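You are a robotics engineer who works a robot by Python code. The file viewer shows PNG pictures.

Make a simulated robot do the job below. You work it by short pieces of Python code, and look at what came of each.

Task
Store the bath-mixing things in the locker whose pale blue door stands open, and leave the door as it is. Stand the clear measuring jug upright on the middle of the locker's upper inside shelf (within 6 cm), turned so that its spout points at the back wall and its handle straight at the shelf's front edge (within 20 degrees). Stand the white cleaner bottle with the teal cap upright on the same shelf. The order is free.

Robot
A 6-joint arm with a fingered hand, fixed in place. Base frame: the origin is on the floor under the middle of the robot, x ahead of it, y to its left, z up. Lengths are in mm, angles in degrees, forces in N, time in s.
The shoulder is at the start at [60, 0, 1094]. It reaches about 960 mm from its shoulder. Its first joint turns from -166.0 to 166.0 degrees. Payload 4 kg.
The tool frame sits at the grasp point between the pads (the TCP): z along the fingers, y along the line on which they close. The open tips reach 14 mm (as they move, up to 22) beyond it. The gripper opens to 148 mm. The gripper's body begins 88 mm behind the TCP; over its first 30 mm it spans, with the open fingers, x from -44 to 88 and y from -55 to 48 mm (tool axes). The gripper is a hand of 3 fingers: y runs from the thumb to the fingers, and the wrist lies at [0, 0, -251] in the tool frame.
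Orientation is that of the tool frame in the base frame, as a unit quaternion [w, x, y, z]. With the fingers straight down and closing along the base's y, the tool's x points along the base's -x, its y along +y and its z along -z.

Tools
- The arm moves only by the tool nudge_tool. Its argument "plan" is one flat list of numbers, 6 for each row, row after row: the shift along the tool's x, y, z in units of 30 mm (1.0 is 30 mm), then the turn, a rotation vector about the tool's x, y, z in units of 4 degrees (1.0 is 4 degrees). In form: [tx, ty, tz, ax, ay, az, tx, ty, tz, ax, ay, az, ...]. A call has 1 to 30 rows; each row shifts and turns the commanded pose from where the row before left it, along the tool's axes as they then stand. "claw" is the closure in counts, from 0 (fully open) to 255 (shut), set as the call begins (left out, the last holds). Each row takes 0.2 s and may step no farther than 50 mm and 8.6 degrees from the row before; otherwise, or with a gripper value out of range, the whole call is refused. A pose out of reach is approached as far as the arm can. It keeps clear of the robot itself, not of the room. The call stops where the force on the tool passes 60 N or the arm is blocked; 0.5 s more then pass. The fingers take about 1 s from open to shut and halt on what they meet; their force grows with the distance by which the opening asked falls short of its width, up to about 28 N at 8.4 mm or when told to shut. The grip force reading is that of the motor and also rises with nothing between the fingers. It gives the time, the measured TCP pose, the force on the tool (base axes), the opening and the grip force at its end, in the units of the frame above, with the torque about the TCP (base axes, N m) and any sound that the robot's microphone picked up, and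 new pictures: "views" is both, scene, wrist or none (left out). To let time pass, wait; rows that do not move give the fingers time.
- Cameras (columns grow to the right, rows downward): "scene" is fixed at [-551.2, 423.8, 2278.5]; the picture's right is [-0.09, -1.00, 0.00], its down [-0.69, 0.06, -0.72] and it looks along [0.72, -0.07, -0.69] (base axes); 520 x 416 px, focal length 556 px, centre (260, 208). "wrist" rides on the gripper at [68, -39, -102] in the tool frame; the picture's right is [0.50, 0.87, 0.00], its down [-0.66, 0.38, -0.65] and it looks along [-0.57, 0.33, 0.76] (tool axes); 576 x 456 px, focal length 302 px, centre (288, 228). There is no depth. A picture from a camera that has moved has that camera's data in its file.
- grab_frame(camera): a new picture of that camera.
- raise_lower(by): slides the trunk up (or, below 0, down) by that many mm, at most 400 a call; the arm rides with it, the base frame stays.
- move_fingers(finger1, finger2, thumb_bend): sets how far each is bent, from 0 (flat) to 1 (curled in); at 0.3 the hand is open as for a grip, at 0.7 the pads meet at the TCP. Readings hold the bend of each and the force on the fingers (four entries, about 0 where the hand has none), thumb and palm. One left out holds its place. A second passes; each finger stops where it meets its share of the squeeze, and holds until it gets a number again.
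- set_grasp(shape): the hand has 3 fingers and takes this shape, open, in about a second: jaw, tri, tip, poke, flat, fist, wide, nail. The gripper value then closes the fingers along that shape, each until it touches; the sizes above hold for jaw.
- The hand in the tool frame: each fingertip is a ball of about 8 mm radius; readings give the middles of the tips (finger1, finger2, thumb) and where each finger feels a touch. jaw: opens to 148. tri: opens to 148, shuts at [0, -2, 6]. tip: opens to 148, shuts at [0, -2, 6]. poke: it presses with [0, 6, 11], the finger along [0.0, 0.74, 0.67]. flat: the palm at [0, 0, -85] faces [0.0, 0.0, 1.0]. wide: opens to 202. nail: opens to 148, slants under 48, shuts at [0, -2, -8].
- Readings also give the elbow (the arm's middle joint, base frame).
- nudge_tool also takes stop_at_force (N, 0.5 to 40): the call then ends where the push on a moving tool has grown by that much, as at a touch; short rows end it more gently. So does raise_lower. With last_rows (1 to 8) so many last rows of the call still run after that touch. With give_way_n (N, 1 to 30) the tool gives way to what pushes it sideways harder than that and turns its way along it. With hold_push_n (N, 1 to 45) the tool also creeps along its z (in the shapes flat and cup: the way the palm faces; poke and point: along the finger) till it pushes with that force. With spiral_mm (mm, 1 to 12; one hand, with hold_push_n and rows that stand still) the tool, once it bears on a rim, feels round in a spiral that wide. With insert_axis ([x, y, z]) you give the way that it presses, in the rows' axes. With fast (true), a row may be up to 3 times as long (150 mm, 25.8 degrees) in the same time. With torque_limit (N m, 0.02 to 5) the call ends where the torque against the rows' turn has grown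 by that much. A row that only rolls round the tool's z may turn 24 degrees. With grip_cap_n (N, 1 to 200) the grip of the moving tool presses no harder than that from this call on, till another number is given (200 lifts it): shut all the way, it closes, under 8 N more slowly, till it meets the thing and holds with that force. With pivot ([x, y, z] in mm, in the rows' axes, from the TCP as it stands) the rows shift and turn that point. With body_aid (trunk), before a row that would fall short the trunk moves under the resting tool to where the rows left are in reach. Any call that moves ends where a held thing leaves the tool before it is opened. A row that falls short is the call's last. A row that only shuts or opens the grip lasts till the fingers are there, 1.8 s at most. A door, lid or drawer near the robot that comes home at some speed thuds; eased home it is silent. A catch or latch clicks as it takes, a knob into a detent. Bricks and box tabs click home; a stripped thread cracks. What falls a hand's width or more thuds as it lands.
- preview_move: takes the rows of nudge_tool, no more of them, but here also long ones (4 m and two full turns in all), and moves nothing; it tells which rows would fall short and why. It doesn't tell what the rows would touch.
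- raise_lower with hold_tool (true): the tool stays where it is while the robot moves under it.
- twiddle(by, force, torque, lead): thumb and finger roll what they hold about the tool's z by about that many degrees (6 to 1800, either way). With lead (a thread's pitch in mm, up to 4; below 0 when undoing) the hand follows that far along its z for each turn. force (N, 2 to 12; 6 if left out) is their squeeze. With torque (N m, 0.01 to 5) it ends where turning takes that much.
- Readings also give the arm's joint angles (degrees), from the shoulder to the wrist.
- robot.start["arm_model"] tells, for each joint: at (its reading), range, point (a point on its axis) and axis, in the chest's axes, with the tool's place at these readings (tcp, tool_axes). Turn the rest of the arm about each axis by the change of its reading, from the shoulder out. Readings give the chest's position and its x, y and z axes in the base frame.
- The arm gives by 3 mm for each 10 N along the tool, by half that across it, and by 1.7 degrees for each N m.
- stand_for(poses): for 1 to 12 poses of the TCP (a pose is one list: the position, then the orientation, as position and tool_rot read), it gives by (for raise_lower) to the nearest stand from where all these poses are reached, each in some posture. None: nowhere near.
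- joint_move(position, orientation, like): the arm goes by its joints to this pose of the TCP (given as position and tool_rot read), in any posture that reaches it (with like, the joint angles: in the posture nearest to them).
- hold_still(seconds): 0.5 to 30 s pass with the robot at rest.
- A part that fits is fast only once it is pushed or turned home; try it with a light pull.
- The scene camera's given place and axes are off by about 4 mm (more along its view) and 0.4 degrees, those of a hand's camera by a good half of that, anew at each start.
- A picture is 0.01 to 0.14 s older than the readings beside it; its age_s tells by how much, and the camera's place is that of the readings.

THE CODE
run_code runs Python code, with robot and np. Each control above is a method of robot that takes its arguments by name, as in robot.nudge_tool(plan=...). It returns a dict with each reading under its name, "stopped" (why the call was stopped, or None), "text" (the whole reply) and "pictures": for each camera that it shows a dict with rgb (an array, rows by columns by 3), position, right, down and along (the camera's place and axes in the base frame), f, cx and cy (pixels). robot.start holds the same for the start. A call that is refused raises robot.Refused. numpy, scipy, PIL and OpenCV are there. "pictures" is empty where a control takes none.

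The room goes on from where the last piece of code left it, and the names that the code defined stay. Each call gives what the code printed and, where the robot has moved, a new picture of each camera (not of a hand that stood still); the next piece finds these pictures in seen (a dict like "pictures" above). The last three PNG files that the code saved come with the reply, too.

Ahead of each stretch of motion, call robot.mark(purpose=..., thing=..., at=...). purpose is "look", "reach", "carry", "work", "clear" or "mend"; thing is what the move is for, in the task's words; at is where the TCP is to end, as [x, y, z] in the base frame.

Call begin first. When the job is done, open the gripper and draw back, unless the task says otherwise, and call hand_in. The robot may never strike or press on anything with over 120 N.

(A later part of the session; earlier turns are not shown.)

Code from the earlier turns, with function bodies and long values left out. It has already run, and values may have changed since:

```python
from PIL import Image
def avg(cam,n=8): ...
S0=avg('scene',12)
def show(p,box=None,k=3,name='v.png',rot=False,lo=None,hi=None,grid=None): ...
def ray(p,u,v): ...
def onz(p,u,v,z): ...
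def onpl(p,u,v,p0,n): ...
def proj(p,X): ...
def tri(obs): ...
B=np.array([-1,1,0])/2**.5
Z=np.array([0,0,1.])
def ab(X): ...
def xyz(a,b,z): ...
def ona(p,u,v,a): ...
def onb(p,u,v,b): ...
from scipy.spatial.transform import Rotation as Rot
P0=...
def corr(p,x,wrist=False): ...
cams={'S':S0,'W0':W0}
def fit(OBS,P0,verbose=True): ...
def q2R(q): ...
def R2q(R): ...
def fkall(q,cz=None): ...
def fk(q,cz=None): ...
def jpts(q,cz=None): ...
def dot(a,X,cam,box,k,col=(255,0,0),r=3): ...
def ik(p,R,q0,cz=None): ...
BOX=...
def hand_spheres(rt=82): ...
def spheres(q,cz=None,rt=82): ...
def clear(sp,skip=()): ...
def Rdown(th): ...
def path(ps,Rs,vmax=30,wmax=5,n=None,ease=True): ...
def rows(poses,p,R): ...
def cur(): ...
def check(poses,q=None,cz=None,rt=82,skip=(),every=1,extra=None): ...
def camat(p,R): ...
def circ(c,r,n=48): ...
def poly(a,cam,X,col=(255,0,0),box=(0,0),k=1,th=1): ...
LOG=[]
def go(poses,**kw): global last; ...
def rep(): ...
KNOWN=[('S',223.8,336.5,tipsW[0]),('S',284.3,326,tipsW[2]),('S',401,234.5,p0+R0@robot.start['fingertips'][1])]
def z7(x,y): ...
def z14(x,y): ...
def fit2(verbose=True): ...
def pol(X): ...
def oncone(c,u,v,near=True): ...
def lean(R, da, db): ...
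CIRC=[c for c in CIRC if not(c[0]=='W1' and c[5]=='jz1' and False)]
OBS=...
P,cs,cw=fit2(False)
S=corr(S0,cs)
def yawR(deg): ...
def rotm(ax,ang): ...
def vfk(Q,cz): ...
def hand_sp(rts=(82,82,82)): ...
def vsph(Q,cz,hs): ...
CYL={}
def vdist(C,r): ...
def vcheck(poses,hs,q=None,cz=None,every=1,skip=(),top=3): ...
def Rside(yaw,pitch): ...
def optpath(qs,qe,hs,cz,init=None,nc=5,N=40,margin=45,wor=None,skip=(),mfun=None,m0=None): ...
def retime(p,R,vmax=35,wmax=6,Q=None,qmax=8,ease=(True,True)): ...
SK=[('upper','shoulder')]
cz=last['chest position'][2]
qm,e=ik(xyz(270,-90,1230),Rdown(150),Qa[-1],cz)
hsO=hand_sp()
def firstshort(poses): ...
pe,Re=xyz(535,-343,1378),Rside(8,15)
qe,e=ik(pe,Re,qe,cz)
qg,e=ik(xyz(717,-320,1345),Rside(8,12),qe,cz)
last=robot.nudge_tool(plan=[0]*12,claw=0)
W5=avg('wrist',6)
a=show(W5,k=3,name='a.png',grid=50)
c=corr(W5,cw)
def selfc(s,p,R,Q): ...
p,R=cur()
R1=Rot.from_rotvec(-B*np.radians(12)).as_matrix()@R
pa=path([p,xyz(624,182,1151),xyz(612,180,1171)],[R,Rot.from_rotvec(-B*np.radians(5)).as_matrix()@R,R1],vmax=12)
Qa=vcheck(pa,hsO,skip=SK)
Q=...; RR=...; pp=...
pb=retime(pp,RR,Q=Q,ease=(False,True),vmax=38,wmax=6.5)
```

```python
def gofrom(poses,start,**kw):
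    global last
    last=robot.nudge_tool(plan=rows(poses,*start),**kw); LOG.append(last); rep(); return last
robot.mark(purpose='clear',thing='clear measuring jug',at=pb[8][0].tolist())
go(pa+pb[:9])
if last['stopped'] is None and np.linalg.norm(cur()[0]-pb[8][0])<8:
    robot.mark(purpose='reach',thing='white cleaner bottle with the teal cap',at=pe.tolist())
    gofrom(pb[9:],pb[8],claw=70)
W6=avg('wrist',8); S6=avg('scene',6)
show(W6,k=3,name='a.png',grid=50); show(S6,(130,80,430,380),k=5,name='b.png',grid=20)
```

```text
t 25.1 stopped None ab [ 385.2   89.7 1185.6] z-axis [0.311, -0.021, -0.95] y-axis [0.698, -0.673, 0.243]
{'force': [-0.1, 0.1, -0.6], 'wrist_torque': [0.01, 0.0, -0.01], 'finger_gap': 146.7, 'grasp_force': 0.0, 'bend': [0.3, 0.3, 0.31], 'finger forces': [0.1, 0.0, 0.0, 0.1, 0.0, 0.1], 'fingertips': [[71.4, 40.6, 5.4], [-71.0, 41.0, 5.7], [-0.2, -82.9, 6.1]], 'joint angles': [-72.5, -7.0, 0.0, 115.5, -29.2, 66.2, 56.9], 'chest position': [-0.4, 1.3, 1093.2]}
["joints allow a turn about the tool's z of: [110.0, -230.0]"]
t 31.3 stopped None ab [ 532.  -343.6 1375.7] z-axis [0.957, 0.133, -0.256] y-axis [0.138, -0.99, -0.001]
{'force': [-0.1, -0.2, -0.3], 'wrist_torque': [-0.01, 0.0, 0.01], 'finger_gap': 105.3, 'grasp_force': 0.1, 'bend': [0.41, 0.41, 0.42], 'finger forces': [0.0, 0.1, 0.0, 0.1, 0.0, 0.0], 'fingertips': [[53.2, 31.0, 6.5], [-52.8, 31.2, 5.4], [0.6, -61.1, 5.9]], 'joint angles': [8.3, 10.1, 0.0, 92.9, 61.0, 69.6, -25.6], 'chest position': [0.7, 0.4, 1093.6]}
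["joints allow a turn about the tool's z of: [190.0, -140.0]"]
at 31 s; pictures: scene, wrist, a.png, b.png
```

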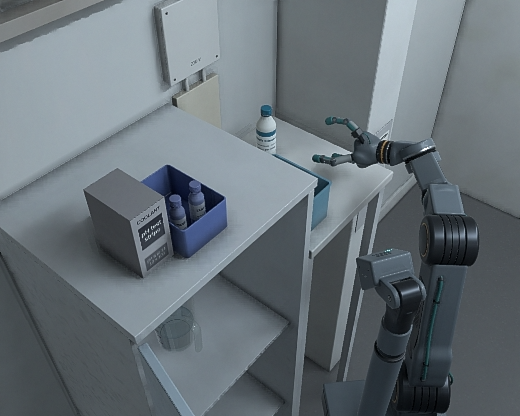

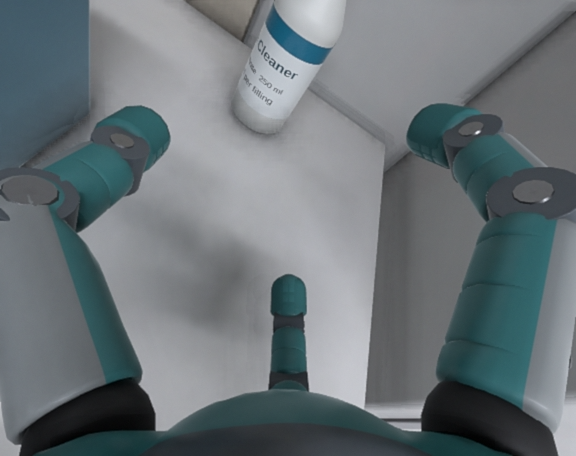

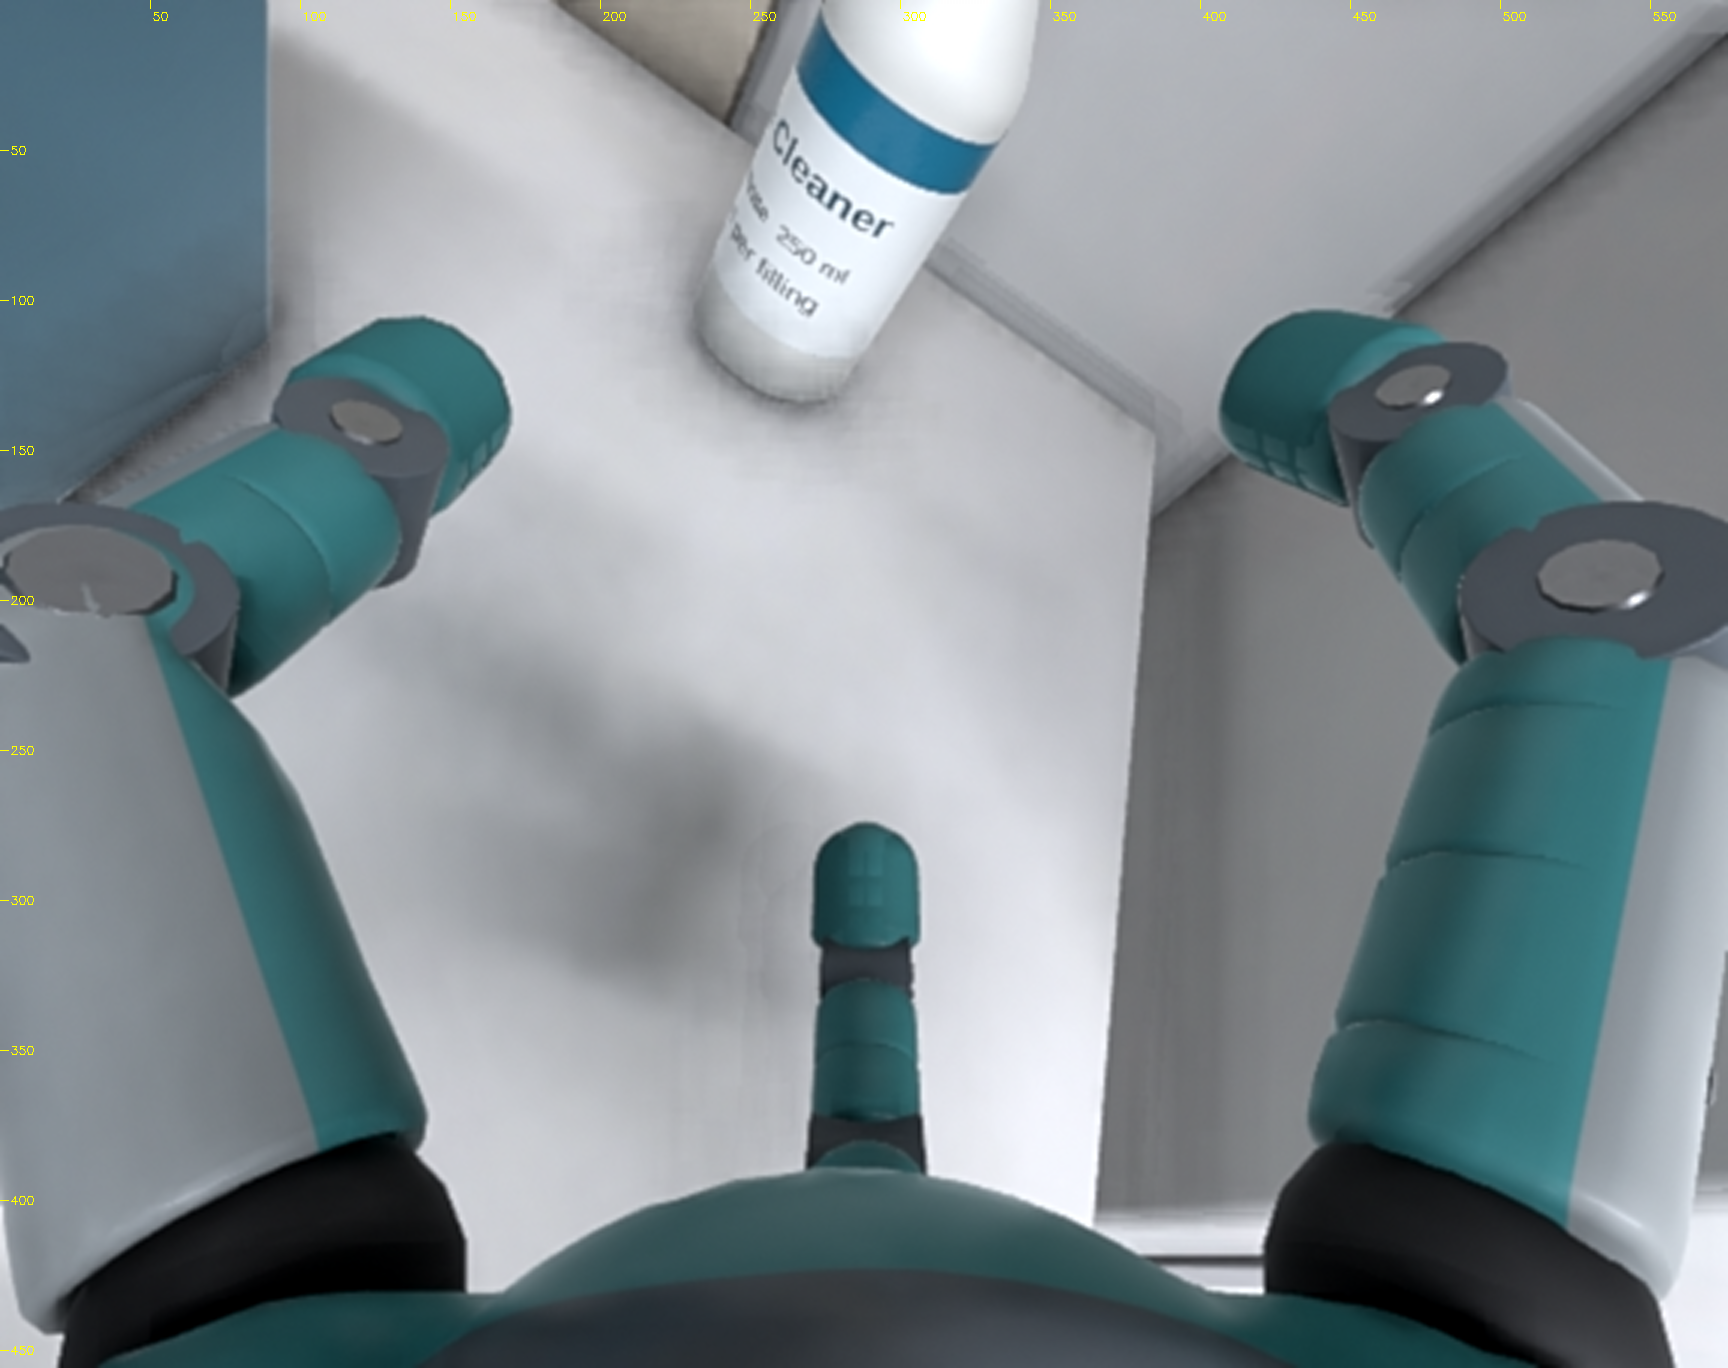

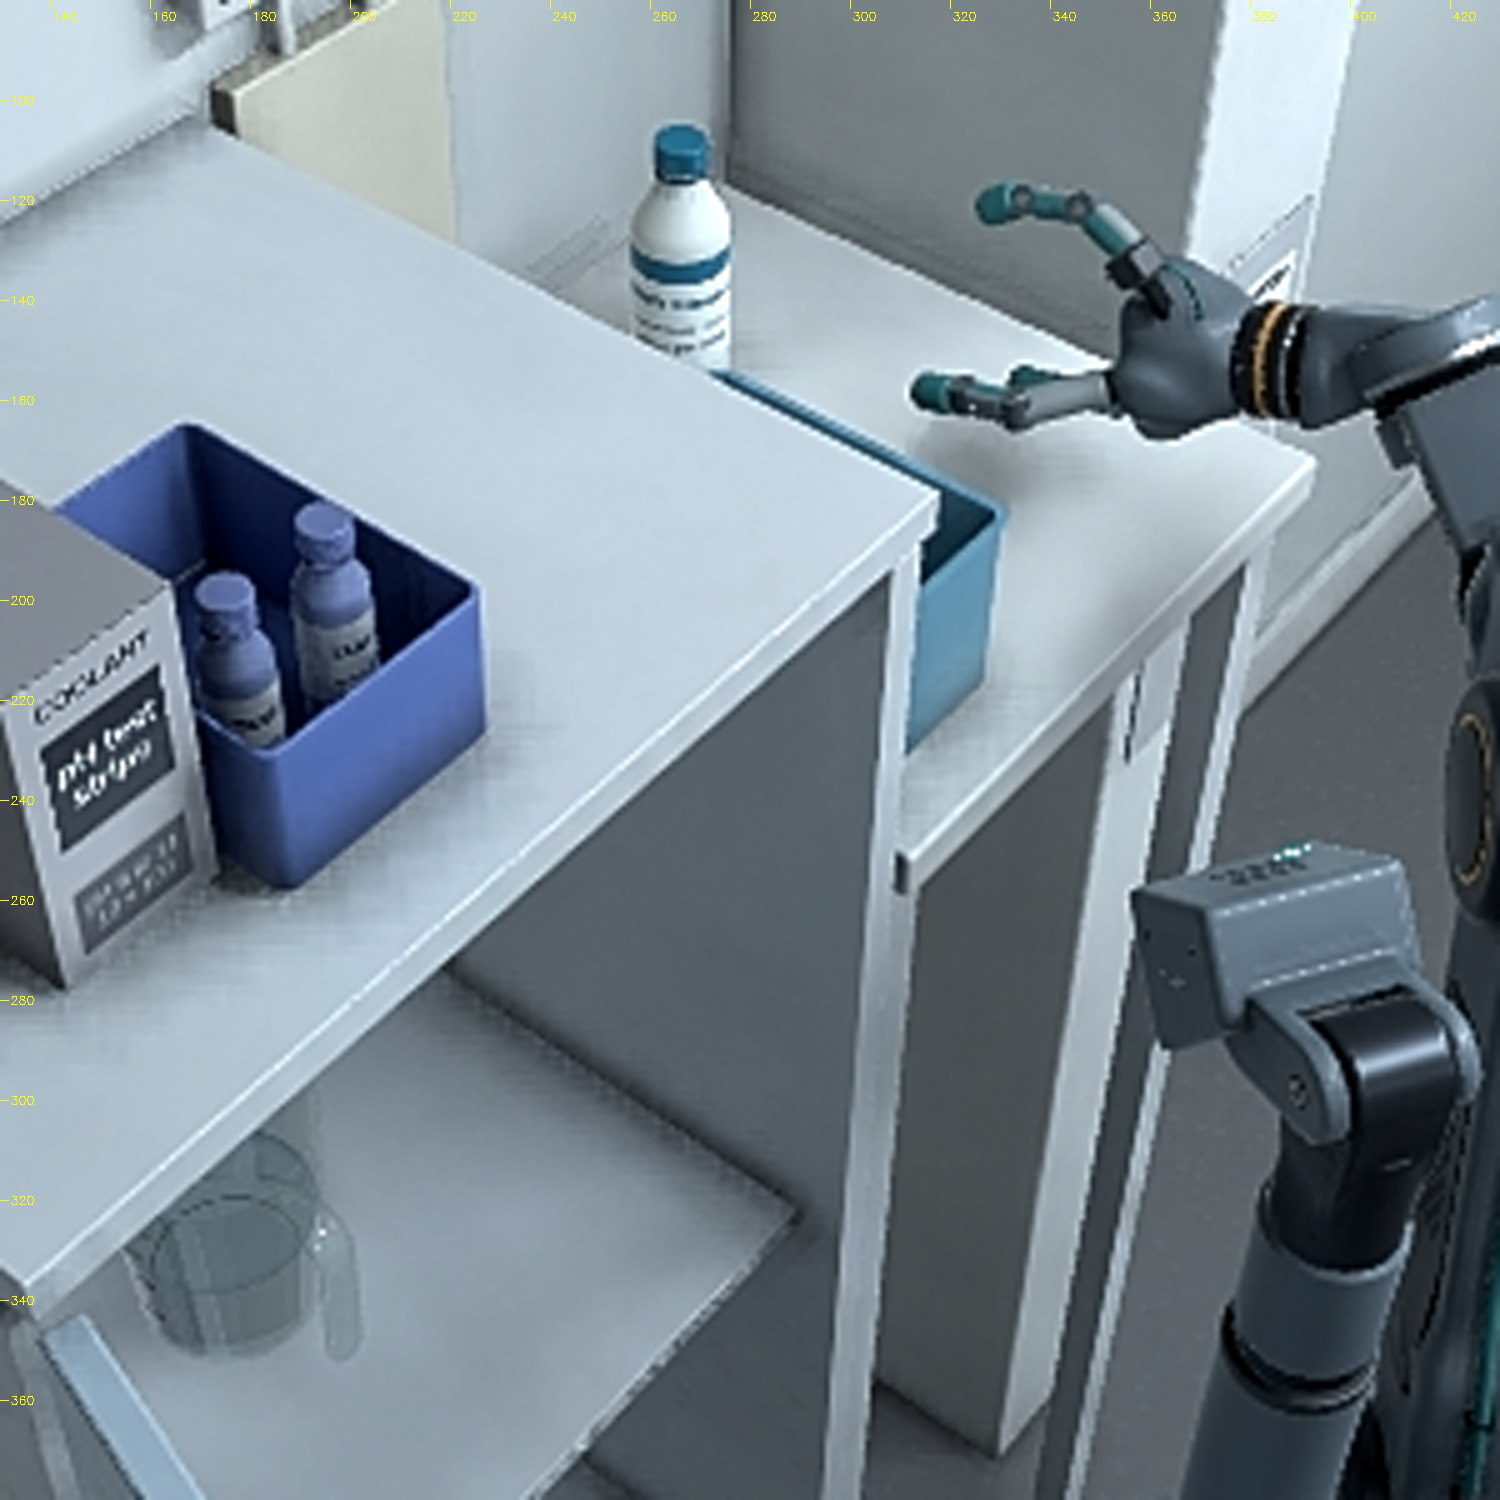

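```python
show(W6,(215,0,365,150),k=9,name='a.png',grid=10)
show(S6,(245,95,345,175),k=15,name='b.png',grid=10)
```

```text
at 31 s; pictures: a.png, b.png
```

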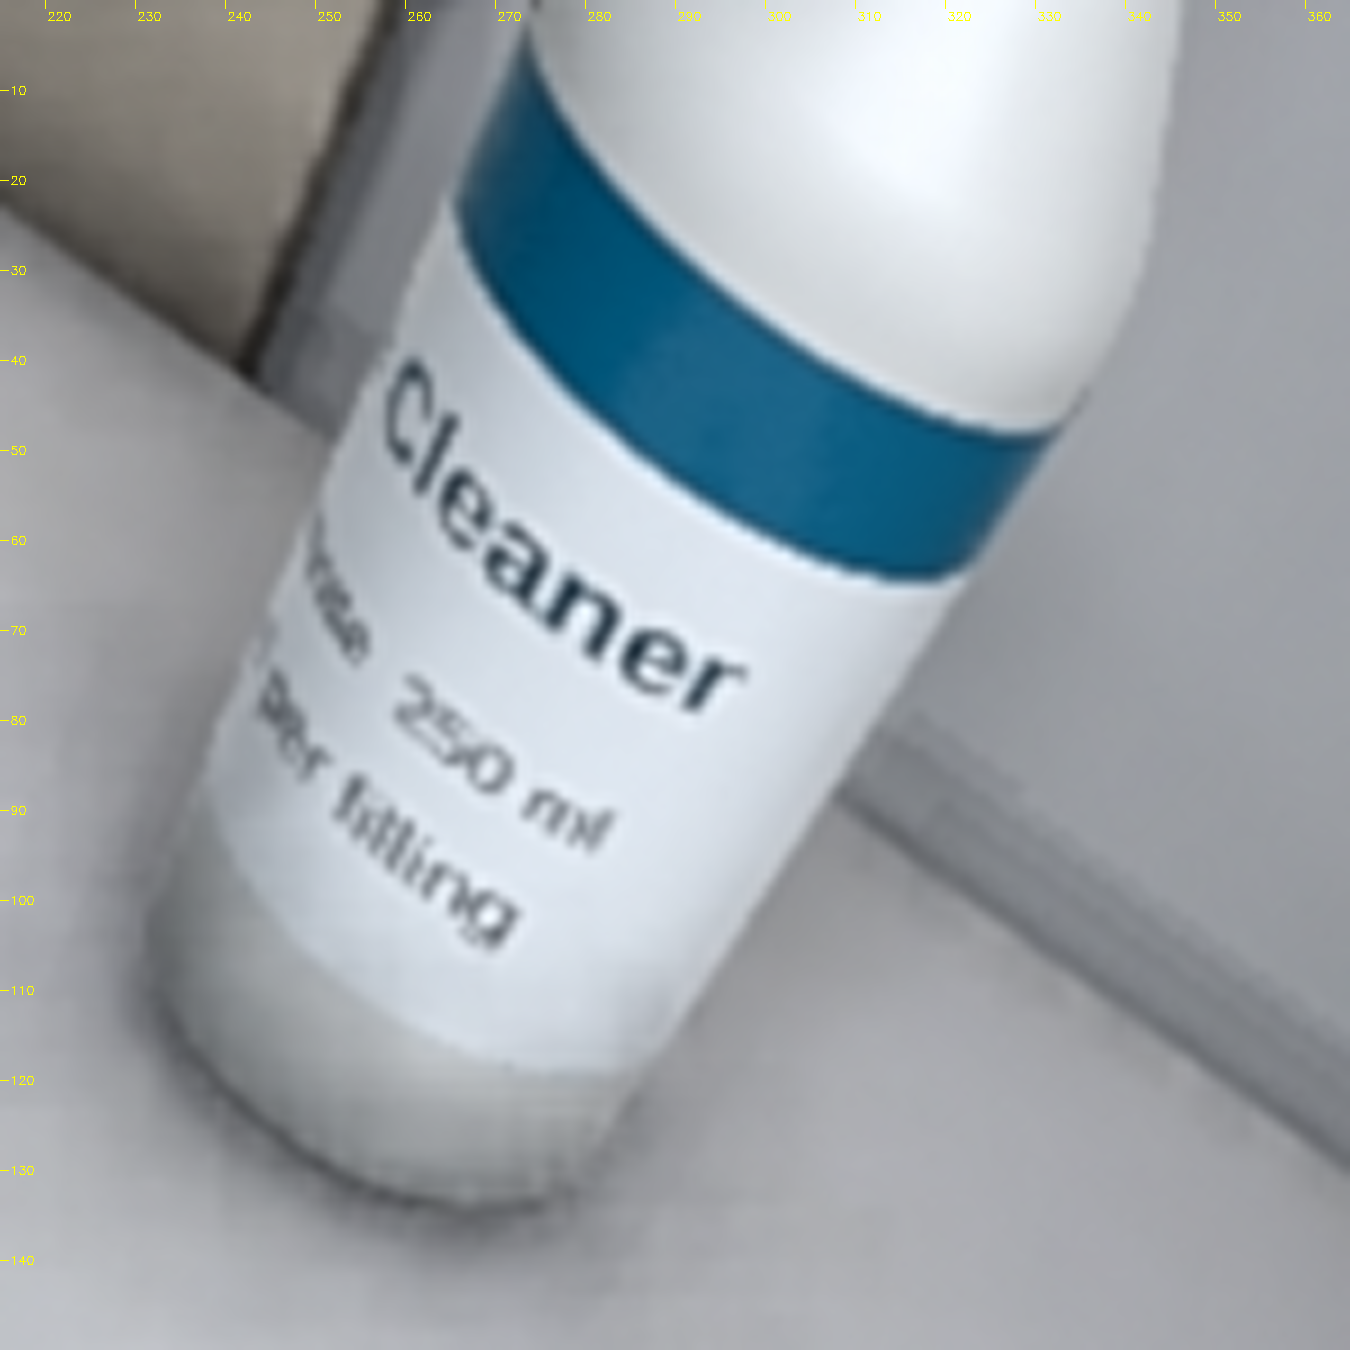

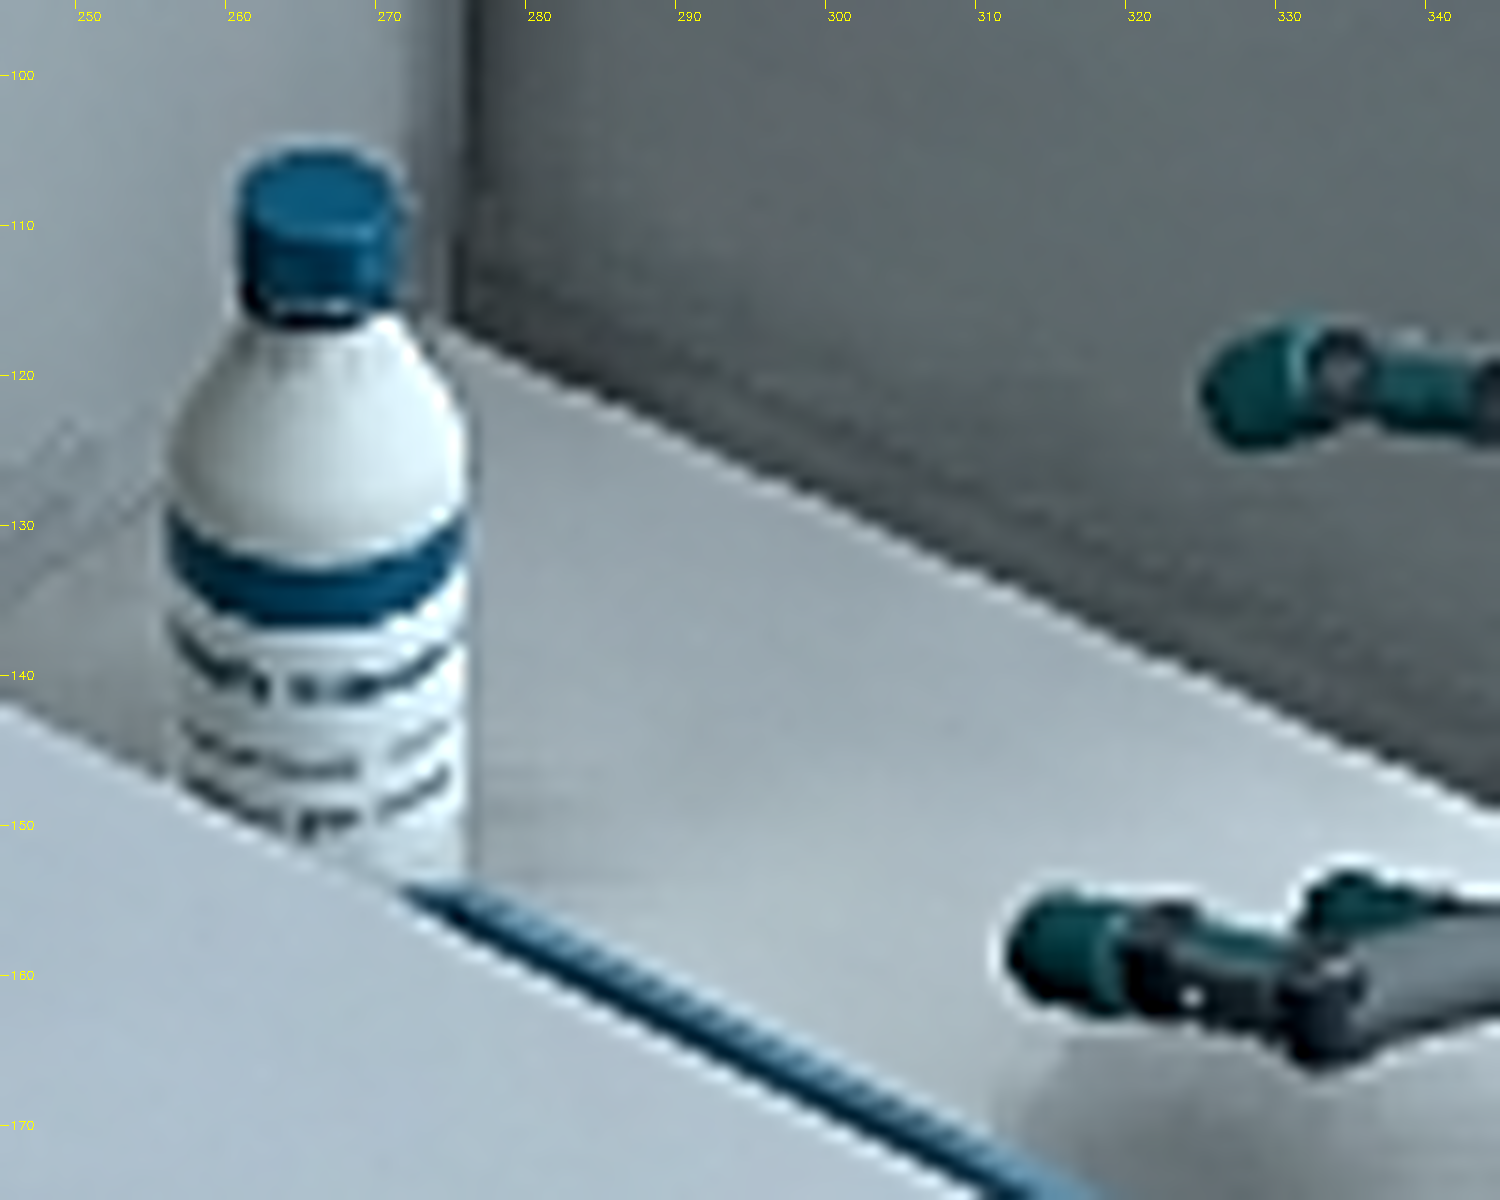

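```python
cams['W6']=W6
z9=lambda x,y:(215+x/9,y/9); z15=lambda x,y:(245+x/15,95+y/15)
p,R=cur(); tw=[p+R@t for t in last['fingertips']]; print([proj(S,t) for t in tw])
for x,y in((533,55),(570,128),(650,225),(750,310),(860,382),(950,423),(1020,435)): CIRC.append(('W6',)+z9(x,y)+('ba','bb','bz2','br'))
for x,y in((460,235),(500,315),(580,405),(700,500),(820,563),(910,584)): CIRC.append(('W6',)+z9(x,y)+('ba','bb','bz1','br'))
for x,y in((218,830),(270,920),(380,1010),(500,1065),(590,1075)): CIRC.append(('W6',)+z9(x,y)+('ba','bb','bz0','br'))
for x,y in((172,510),(230,550),(315,570),(400,552),(458,515)): CIRC.append(('S',)+z15(x,y)+('ba','bb','bz2','br'))
for x,y in((175,565),(230,610),(315,630),(400,612),(455,570)): CIRC.append(('S',)+z15(x,y)+('ba','bb','bz1','br'))
for x,y in((165,1020),(240,1110),(350,1180),(470,1205),(560,1192)): CIRC.append(('W6',)+z9(x,y)+('ba','bb','zT','brb'))
OBS+=[('W6',385,143.5,('aW2','bTr','zT')),('W6',365,408,(None,'bTr','zT')),('W6',215,22.3,('aW2',None,'zT')),('W6',365,130,('aW2',None,'zT')),('S',266.2,107.9,('ba','bb','bzt'))]
OBS=[o for o in OBS if not(o[0]=='S' and o[3]==('aW','bTr','zT'))]+[('S',290,124,(None,'bTr','zT')),('S',345,149.3,(None,'bTr','zT'))]
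KNOWN+=[('S',328.7,121.2,tw[0]),('S',315.6,158.3,tw[2])]
P0.update(ba=715,bb=-300,bz2=1365,bz1=1350,bz0=1290,br=27,brb=25,aW2=830,bzt=1435)
P,cs,cw=fit2(True)
S=corr(S0,cs); Wc=corr(W6,cw)
print('bin far corner',ab(onz(Wc,89.5,113,P['zT'])),ab(onz(Wc,22,166,P['zT'])))
for h in(105,115): print(ab(onz(S,331.5,182.5,P['zT']+h)),ab(onz(S,276,153.8,P['zT']+h)))
a=show(W6,(215,0,365,150),k=6)
for z in(P['zT'],P['zT']+90,P['zT']+100,P['zT']+110,P['zT']+120): poly(a,Wc,circ(xyz(P['ba'],P['bb'],z),P['br']),box=(215,0),k=6)
b=show(S6,(245,95,305,170),k=12)
for z in(P['zT'],P['zT']+90,P['zT']+100,P['zT']+110,P['zT']+120): poly(b,S,circ(xyz(P['ba'],P['bb'],z),P['br']),box=(245,95),k=12)
Image.fromarray(np.hstack([a,b])).save('v.png')
```

```text
[array([328.8, 121.6]), array([335. , 155.3]), array([316.1, 156.7])]
yaw 0.2±0.1, af 391.7±1.4, bRi -50.1±1.6, bRo -71.4±1.6, bLo 438.4±2.1, H 1519.1±133.9, at 387.2±83.6, bTR -73.8±133.8, bTL 430.1±45.3, Hc 1498.0±137.6, aT 393.2±2.0, bTl -89.1±2.2, bTr -482.2±2.2, zT 1271.6±2.0, zTu 1244.4±1.8, aL 406.6±1.8, bl1 -473.7±1.8, bl2 -444.5±1.6, bl3 -119.3±2.6, bl4 -88.1±2.1, aP 511.4±2.5, bP -519.2±3.1, aS 422.2±1.5, zS1 996.3±2.1, zS2 538.0±3.9, aW 834.6±162.2, zb 81.2±8.9, ja 621.5±1.5, jb 35.3±1.5, jr0 49.0±0.4, jzw 1064.7±2.0, jrw 51.9±0.2, jz1 1142.3±1.9, jr1 59.9±0.2, aB 840.0±1.9, ha 556.5±7.3, hb -33.2±7.0, hz 1019.3±10.5, ha2 579.9±21.9, hb2 -60.2±22.0, ba 721.4±2.3, bb -312.0±1.5, bz2 1370.1±1.6, bz1 1355.2±1.7, bz0 1294.0±1.9, br 28.7±0.7, brb 27.2±1.9, aW2 831.3±3.8, bzt 1432.6±2.6
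[0.34, -0.16, 0.12, 1.82, -2.79, -1.52] [0.08, 0.02, -0.06, -0.02, 0.83, 1.85]
[ 0.6 -0.5 -0.1  0.  -0.3  0.7  0.3 -0.5 -0.5 -0.3  0.3  0.  -0.  -0.2
 -0.7  0.3 -0.4  0.6  0.6  0.4  1.3 -0.8 -0.2 -0.1 -0.5 -0.1 -0.2 -0.2
 -0.   1.3  0.7  0.1 -0.7  1.2  0.4  0.2 -1.  -1.9  0.7  0.6 -0.3  0.1
  0.6  0.3 -0.4 -0.3  0.6 -1.5  0.7 -0.   0.7  0.2 -0.6  0.   0.6 -0.4
 -0.5  0.2 -0.1  0.5 -0.7  0.  -0.2 -0.2 -0.1 -0.  -1.1 -0.8 -0.6 -0.2
  0.5  0.5 -1.2  0.  -1.   0.3  2.6  0.2 -2.   1.7  4.1 -1.5  1.3 -0.6
 -0.1  0.3 -0.9  1.3  0.3 -0.1  0.7 -0.3  0.  -0.  -0.5  2.3  0.9  0.5
  1.7 -0.7  0.  -0.4  1.2  0.8 -1.7 -0.2 -0.6 -0.  -0.9 -0.7  1.5 -0.2
 -0.5 -0.5  0.4  0.2  1.2  1.1 -0.6 -0.2  0.1 -0.  -0.4 -0.7 -1.  -1.3
 -0.2  1.1  1.2  0.7  0.3  0.3 -0.3 -1.2 -2.3 -2.2  0.2  1.1  1.3 -0.6
 -0.5  0.  -0.3 -0.3  0.   0.1 -0.4  0.2  0.7  0.5 -1.9 -1.7  0.5  0.3
  0.1  0.1 -1.  -0.4  0.5  1.1 -0.9 -2.  -0.1  1.4  1.1 -0.  -0.6 -1.1
 -0.4  0.1 -0.2  0.6 -0.8  0.7  1.1  1.7 -0.4 -1.1  0.3  0.2 -0.2  0.5
 -0.9  0.6  0.4  0.3 -0.3 -0.4 -0.2 -0.3  0.3  0.5  0.  -0.2 -0.1  0.1
 -0.4  0.4 -0.2 -0.1  0.2 -0.3 -0.4  0.2  0.   0.5 -1.1 -1.  -0.4 -0.5
 -0.3  0.  -0.3 -0.4 -0.7  2.8  0.5  0.4 -1.1  0.7  1.6  1.3  0.3  1.2
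  0.7 -0.8  1.4 -0.6  0.5  0.6 -0.9 -0.3  0.5  0.1 -0.4 -0.   0.6  0.7]
bin far corner [ 609.8 -210.7 1271.6] [ 547.4 -211.3 1271.6]
[ 441.2 -223.5 1376.6] [ 618.9 -225.8 1376.6]
[ 435.3 -213.4 1386.6] [ 611.  -215.7 1386.6]
at 31 s; pictures: v.png
```

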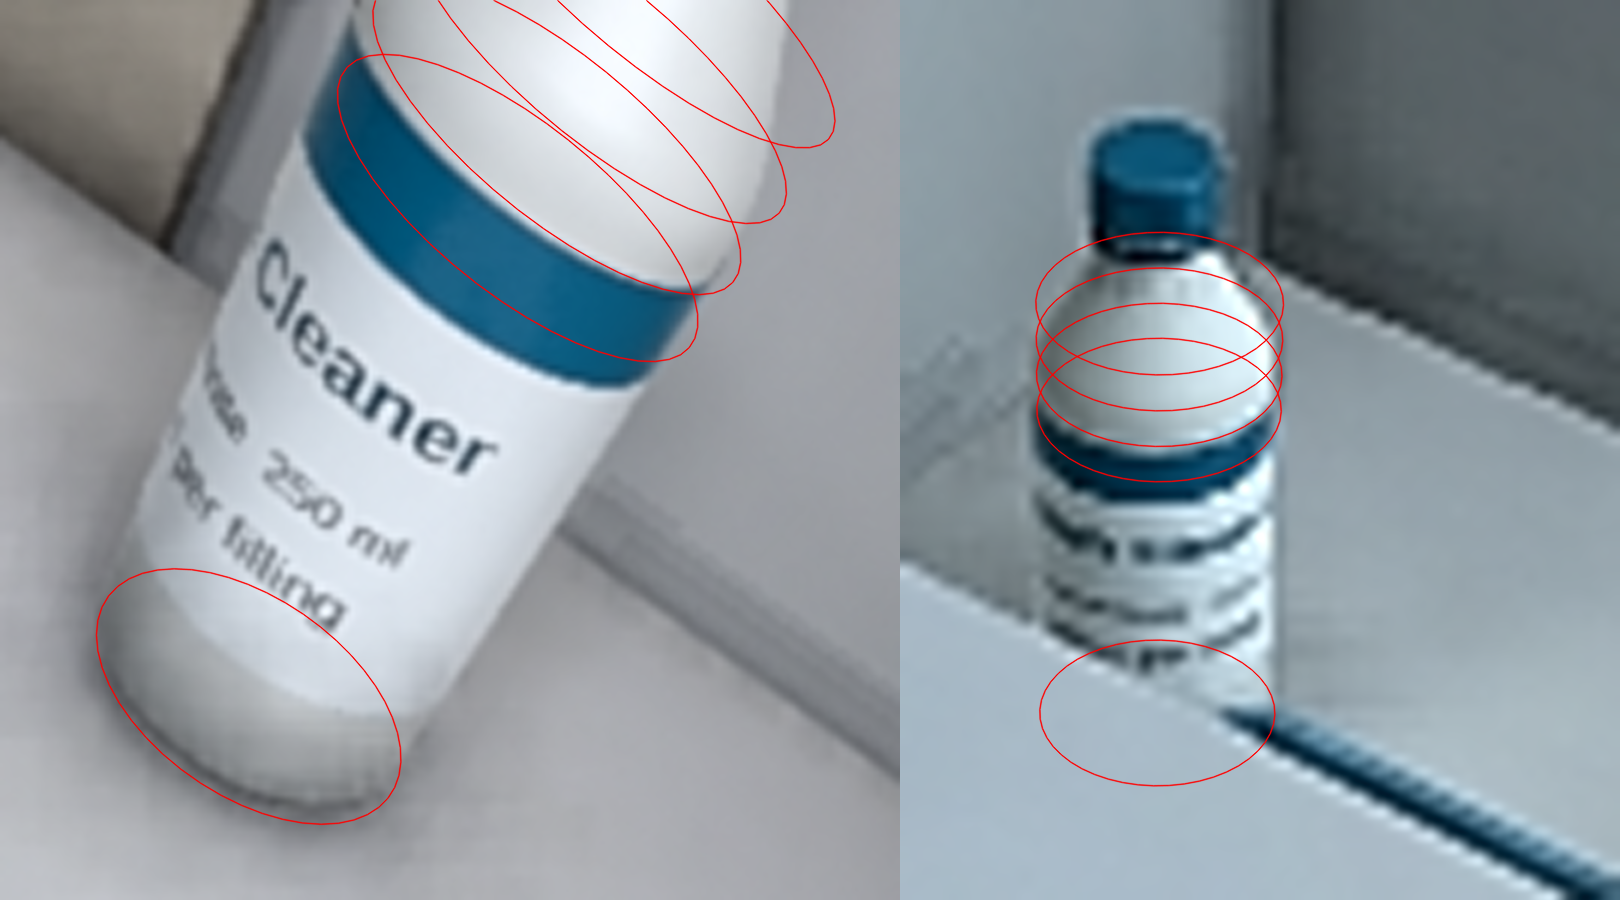

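```python
BOX['top']=([378,-88,1482],[850,441,1531]); BOX['sideL']=([388,405,0],[840,441,1510]); BOX['door']=([0,410,80],[385,600,1508]); BOX['bin']=([428,-218,1268],[620,-90,1392]); BOX['table']=([391,-483,1243],[832,-86,1272]); BOX['shelf']=([420,-49,975],[840,420,996])
CYL['bottle']=(721.4,-312,28,1272,1433)
robot.mark(purpose='reach',thing='white cleaner bottle with the teal cap',at=xyz(719.7,-336.2,1342).tolist())
last=robot.move_fingers(finger1=0.52,finger2=0.52,thumb_bend=0.31); LOG.append(last); rep()
W7=avg('wrist',4); show(W7,k=3,name='a.png',grid=50)
```

```text
t 33.1 stopped None ab [ 531.9 -343.7 1375.7] z-axis [0.957, 0.132, -0.26] y-axis [0.136, -0.991, -0.001]
{'force': [0.8, -0.5, -0.1], 'wrist_torque': [0.01, 0.02, 0.03], 'finger_gap': 95.7, 'grasp_force': 0.1, 'bend': [0.52, 0.52, 0.32], 'finger forces': [0.0, 0.0, 0.1, 0.1, 0.0, 0.1], 'fingertips': [[36.0, 21.6, 5.8], [-36.2, 20.9, 6.6], [-0.8, -84.3, 3.9]], 'joint angles': [8.3, 10.0, 0.0, 92.9, 61.1, 69.5, -25.6], 'chest position': [0.7, 0.4, 1093.6]}
['mean force: [-0.03, -0.17, 0.0]']
at 33 s; pictures: scene, wrist, a.png
```

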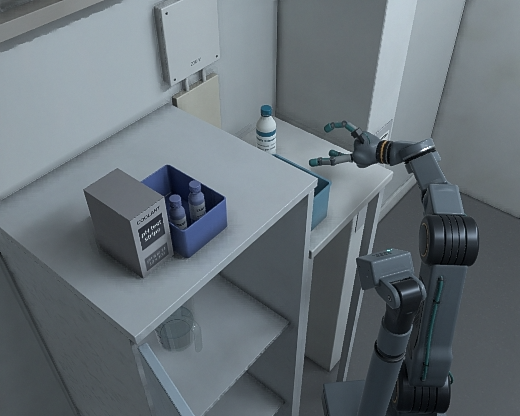

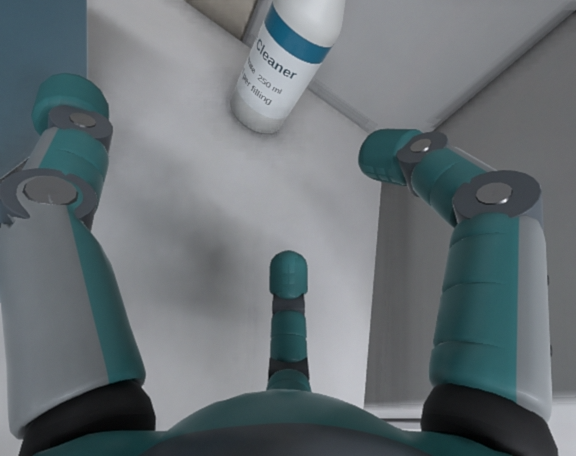

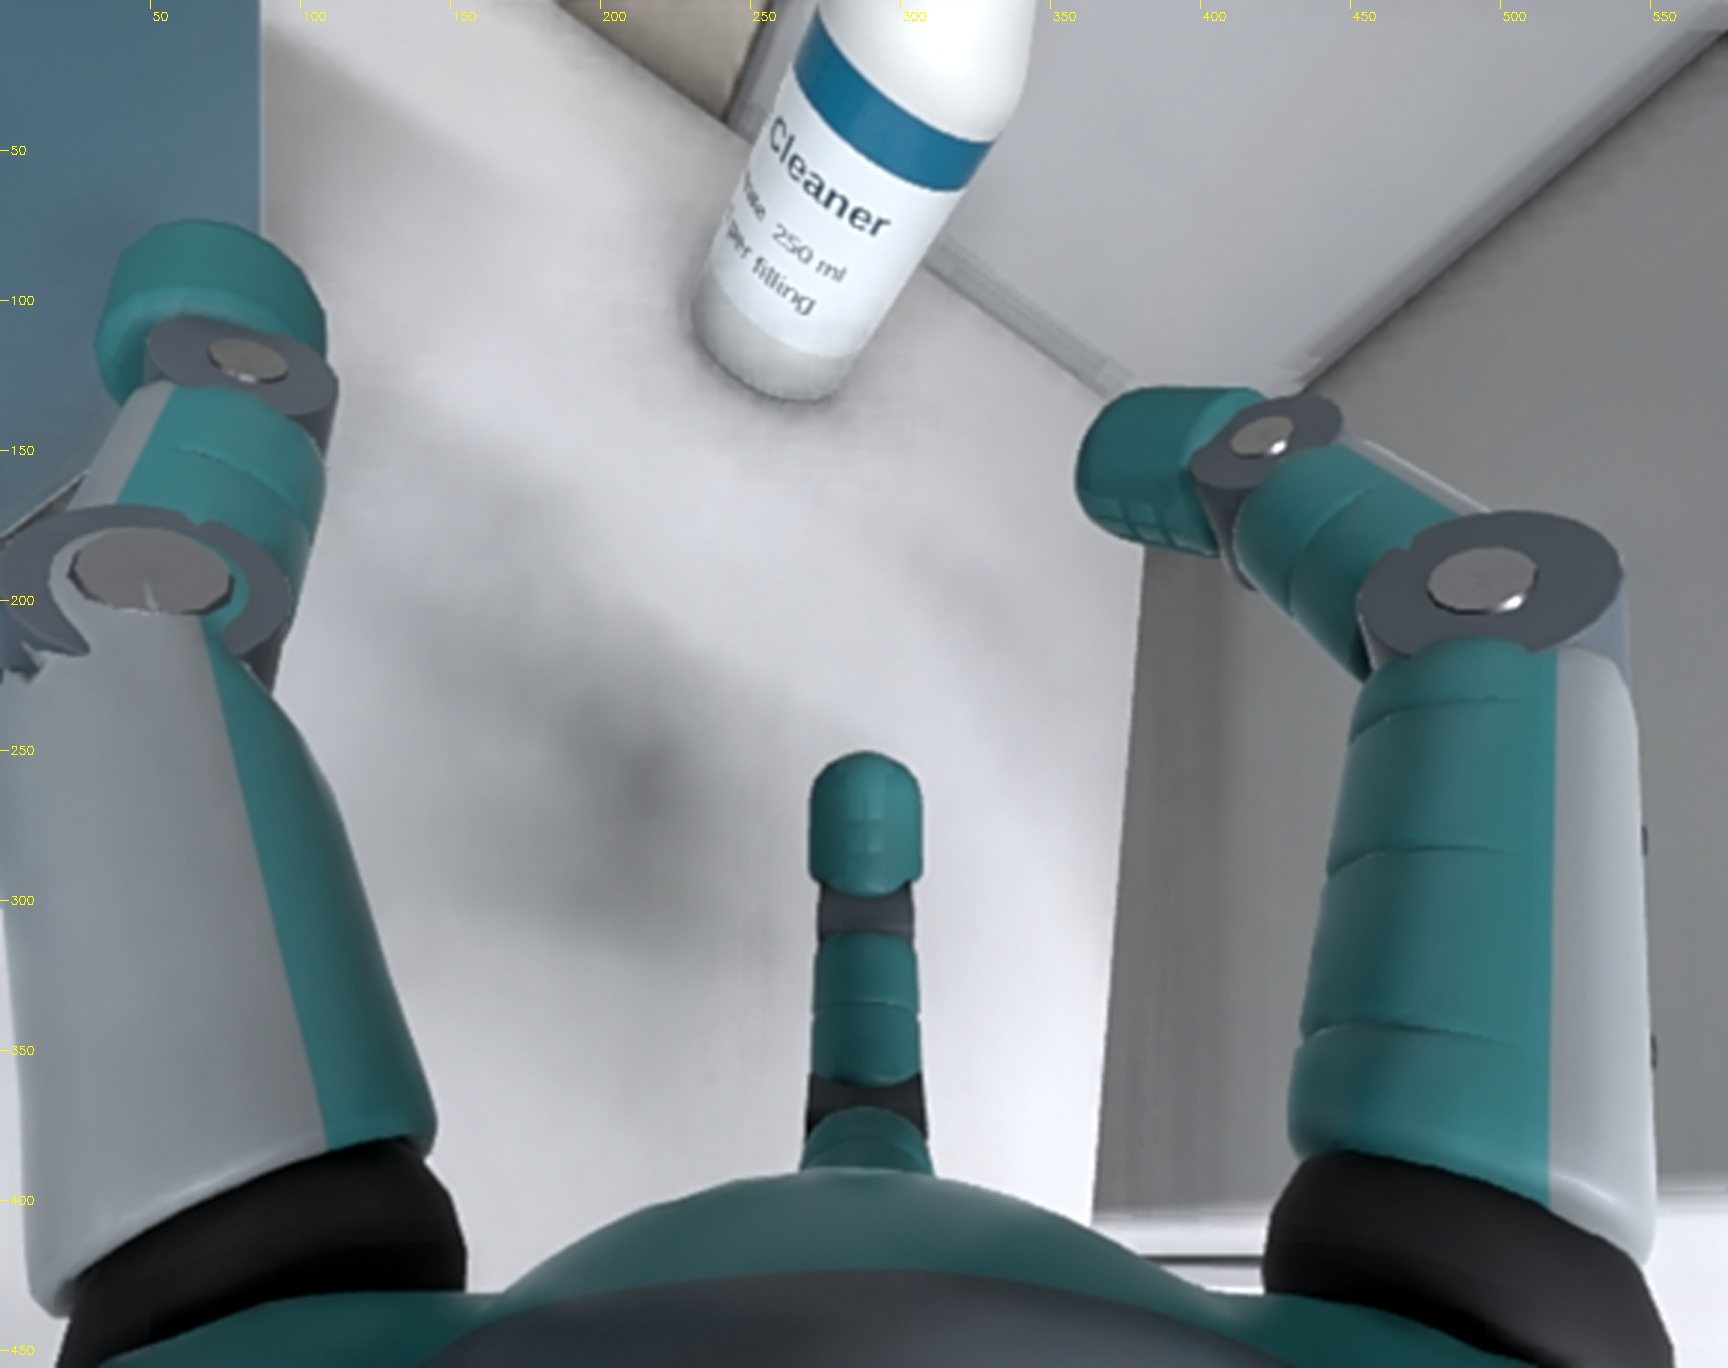

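```python
def hand_sp2(rf,rt):
    sp=[]
    for ang,r_ in zip((30,150,270),(rf,rf,rt)):
        e=np.array([np.cos(np.radians(ang)),np.sin(np.radians(ang)),0]); rk=np.interp(r_,[8,26,42,61,85],[50,57,64,72,70]); rd=np.interp(r_,[8,42,61,85],[17,48,65,80])
        for r,z,rad in((r_,6,10.5),(rd,-9,10),(rk,-43,13),((rk+38)/2,-68,12),(38,-92,14)): sp.append((e*r+[0,0,z],rad,'finger'))
    sp+=[(np.array([0,0,z]),45,'hand') for z in(-125,-160,-200)]+[(np.array([72,-42,-106.]),17,'cam'),(np.array([50,-29,-118.]),18,'cam')]
    return sp
p,R=cur(); RB=Rside(3,10)
pB=xyz(721.2,-311.5,0)-RB@np.array([0,-24,3.]); pB[2]=1343
print(ab(pB))
pl=path([p,xyz(620,-346,1354),xyz(690,-343,1345),pB],[R,Rside(4.5,11.5),Rside(3.2,10.2),RB],vmax=22)
vcheck(pl,hand_sp2(42,84),skip=SK)
print(firstshort(pl))
```

```text
[ 719.5 -335.6 1343. ]
0 [ 539 -344 1374] yaw 8 pitch 15 [  8  10  93  62  68 -25]  finger-bin:32 finger-table:46 hand-table:88
1 [ 554 -345 1369] yaw 7 pitch 14 [  6  12  93  65  65 -26]  finger-bin:32 finger-table:41 hand-table:82
2 [ 574 -346 1364] yaw 6 pitch 13 [  4  13  92  68  62 -26]  finger-bin:33 finger-table:34 hand-table:75
3 [ 594 -346 1359] yaw 5 pitch 12 [  2  15  91  72  59 -27]  finger-table:29 finger-bin:33 hand-table:68
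4 [ 615 -346 1355] yaw 5 pitch 12 [  0  17  90  74  56 -27]  finger-table:24 finger-bin:33 hand-table:63
5 [ 635 -346 1352] yaw 4 pitch 11 [ -2  19  87  76  53 -26]  finger-table:20 finger-bin:36 finger-bottle:51
6 [ 656 -345 1349] yaw 4 pitch 11 [ -4  21  85  78  51 -26]  finger-table:17 finger-bottle:35 finger-bin:43
7 [ 677 -344 1346] yaw 3 pitch 10 [ -6  23  82  79  49 -25]  finger-table:14 finger-bottle:22 finger-bin:46
8 [ 697 -342 1344] yaw 3 pitch 10 [ -8  26  79  80  46 -23]  finger-table:12 finger-bottle:13 hand-table:49
9 [ 712 -338 1343] yaw 3 pitch 10 [ -9  27  77  80  45 -22]  finger-bottle:8 finger-table:11 forearm-bin:42
10 [ 720 -336 1343] yaw 3 pitch 10 [-10  28  76  80  44 -21]  finger-bottle:6 finger-table:11 forearm-bin:37
(None, 'every row is in reach')
at 33 s; pictures: scene, wrist
```

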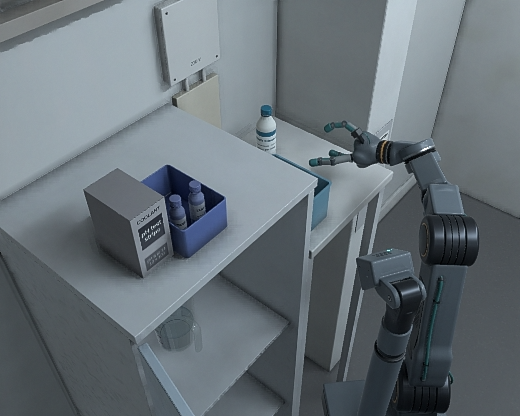

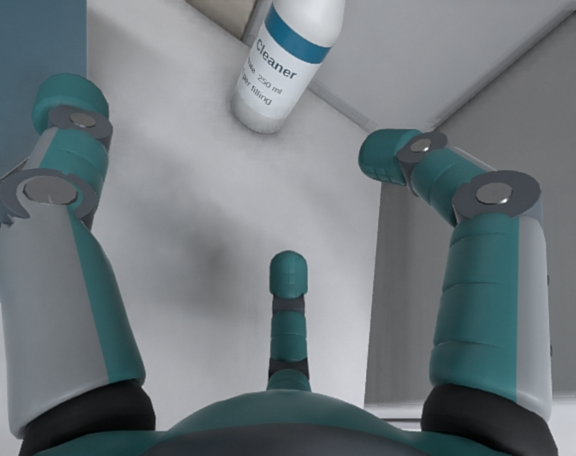

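```python
go(pl)
W8=avg('wrist',6); S8=avg('scene',6); cams['W8']=W8
a=show(W8,k=3,name='a.png',grid=50); c=corr(W8,cw)
for z in(P['zT'],P['bz0'],P['bz1'],P['bz2']): poly(a,c,circ(xyz(P['ba'],P['bb'],z),P['br']),k=3)
Image.fromarray(a).save('a.png'); show(S8,(235,85,355,185),k=12,name='b.png',grid=10)
p,R=cur(); print('bottle axis in tool',R.T@(xyz(P['ba'],P['bb'],p[2])-p))
```

```text
t 35.8 stopped None ab [ 719.8 -335.5 1343.7] z-axis [0.983, 0.056, -0.173] y-axis [0.057, -0.998, -0.0]
{'force': [-0.8, 0.0, 0.3], 'wrist_torque': [0.01, -0.02, -0.01], 'finger_gap': 95.7, 'grasp_force': 0.2, 'bend': [0.52, 0.52, 0.32], 'finger forces': [0.1, 0.0, 0.0, 0.0, 0.1, 0.0], 'fingertips': [[36.0, 21.6, 5.8], [-36.2, 20.9, 6.6], [-0.8, -84.3, 3.9]], 'joint angles': [-9.5, 27.9, 0.0, 75.5, 79.6, 44.3, -20.6], 'chest position': [1.1, 0.7, 1093.6]}
["joints allow a turn about the tool's z of: [190.0, -150.0]"]
bottle axis in tool [  0.5 -23.4   2.9]
at 36 s; pictures: scene, wrist, a.png, b.png
```

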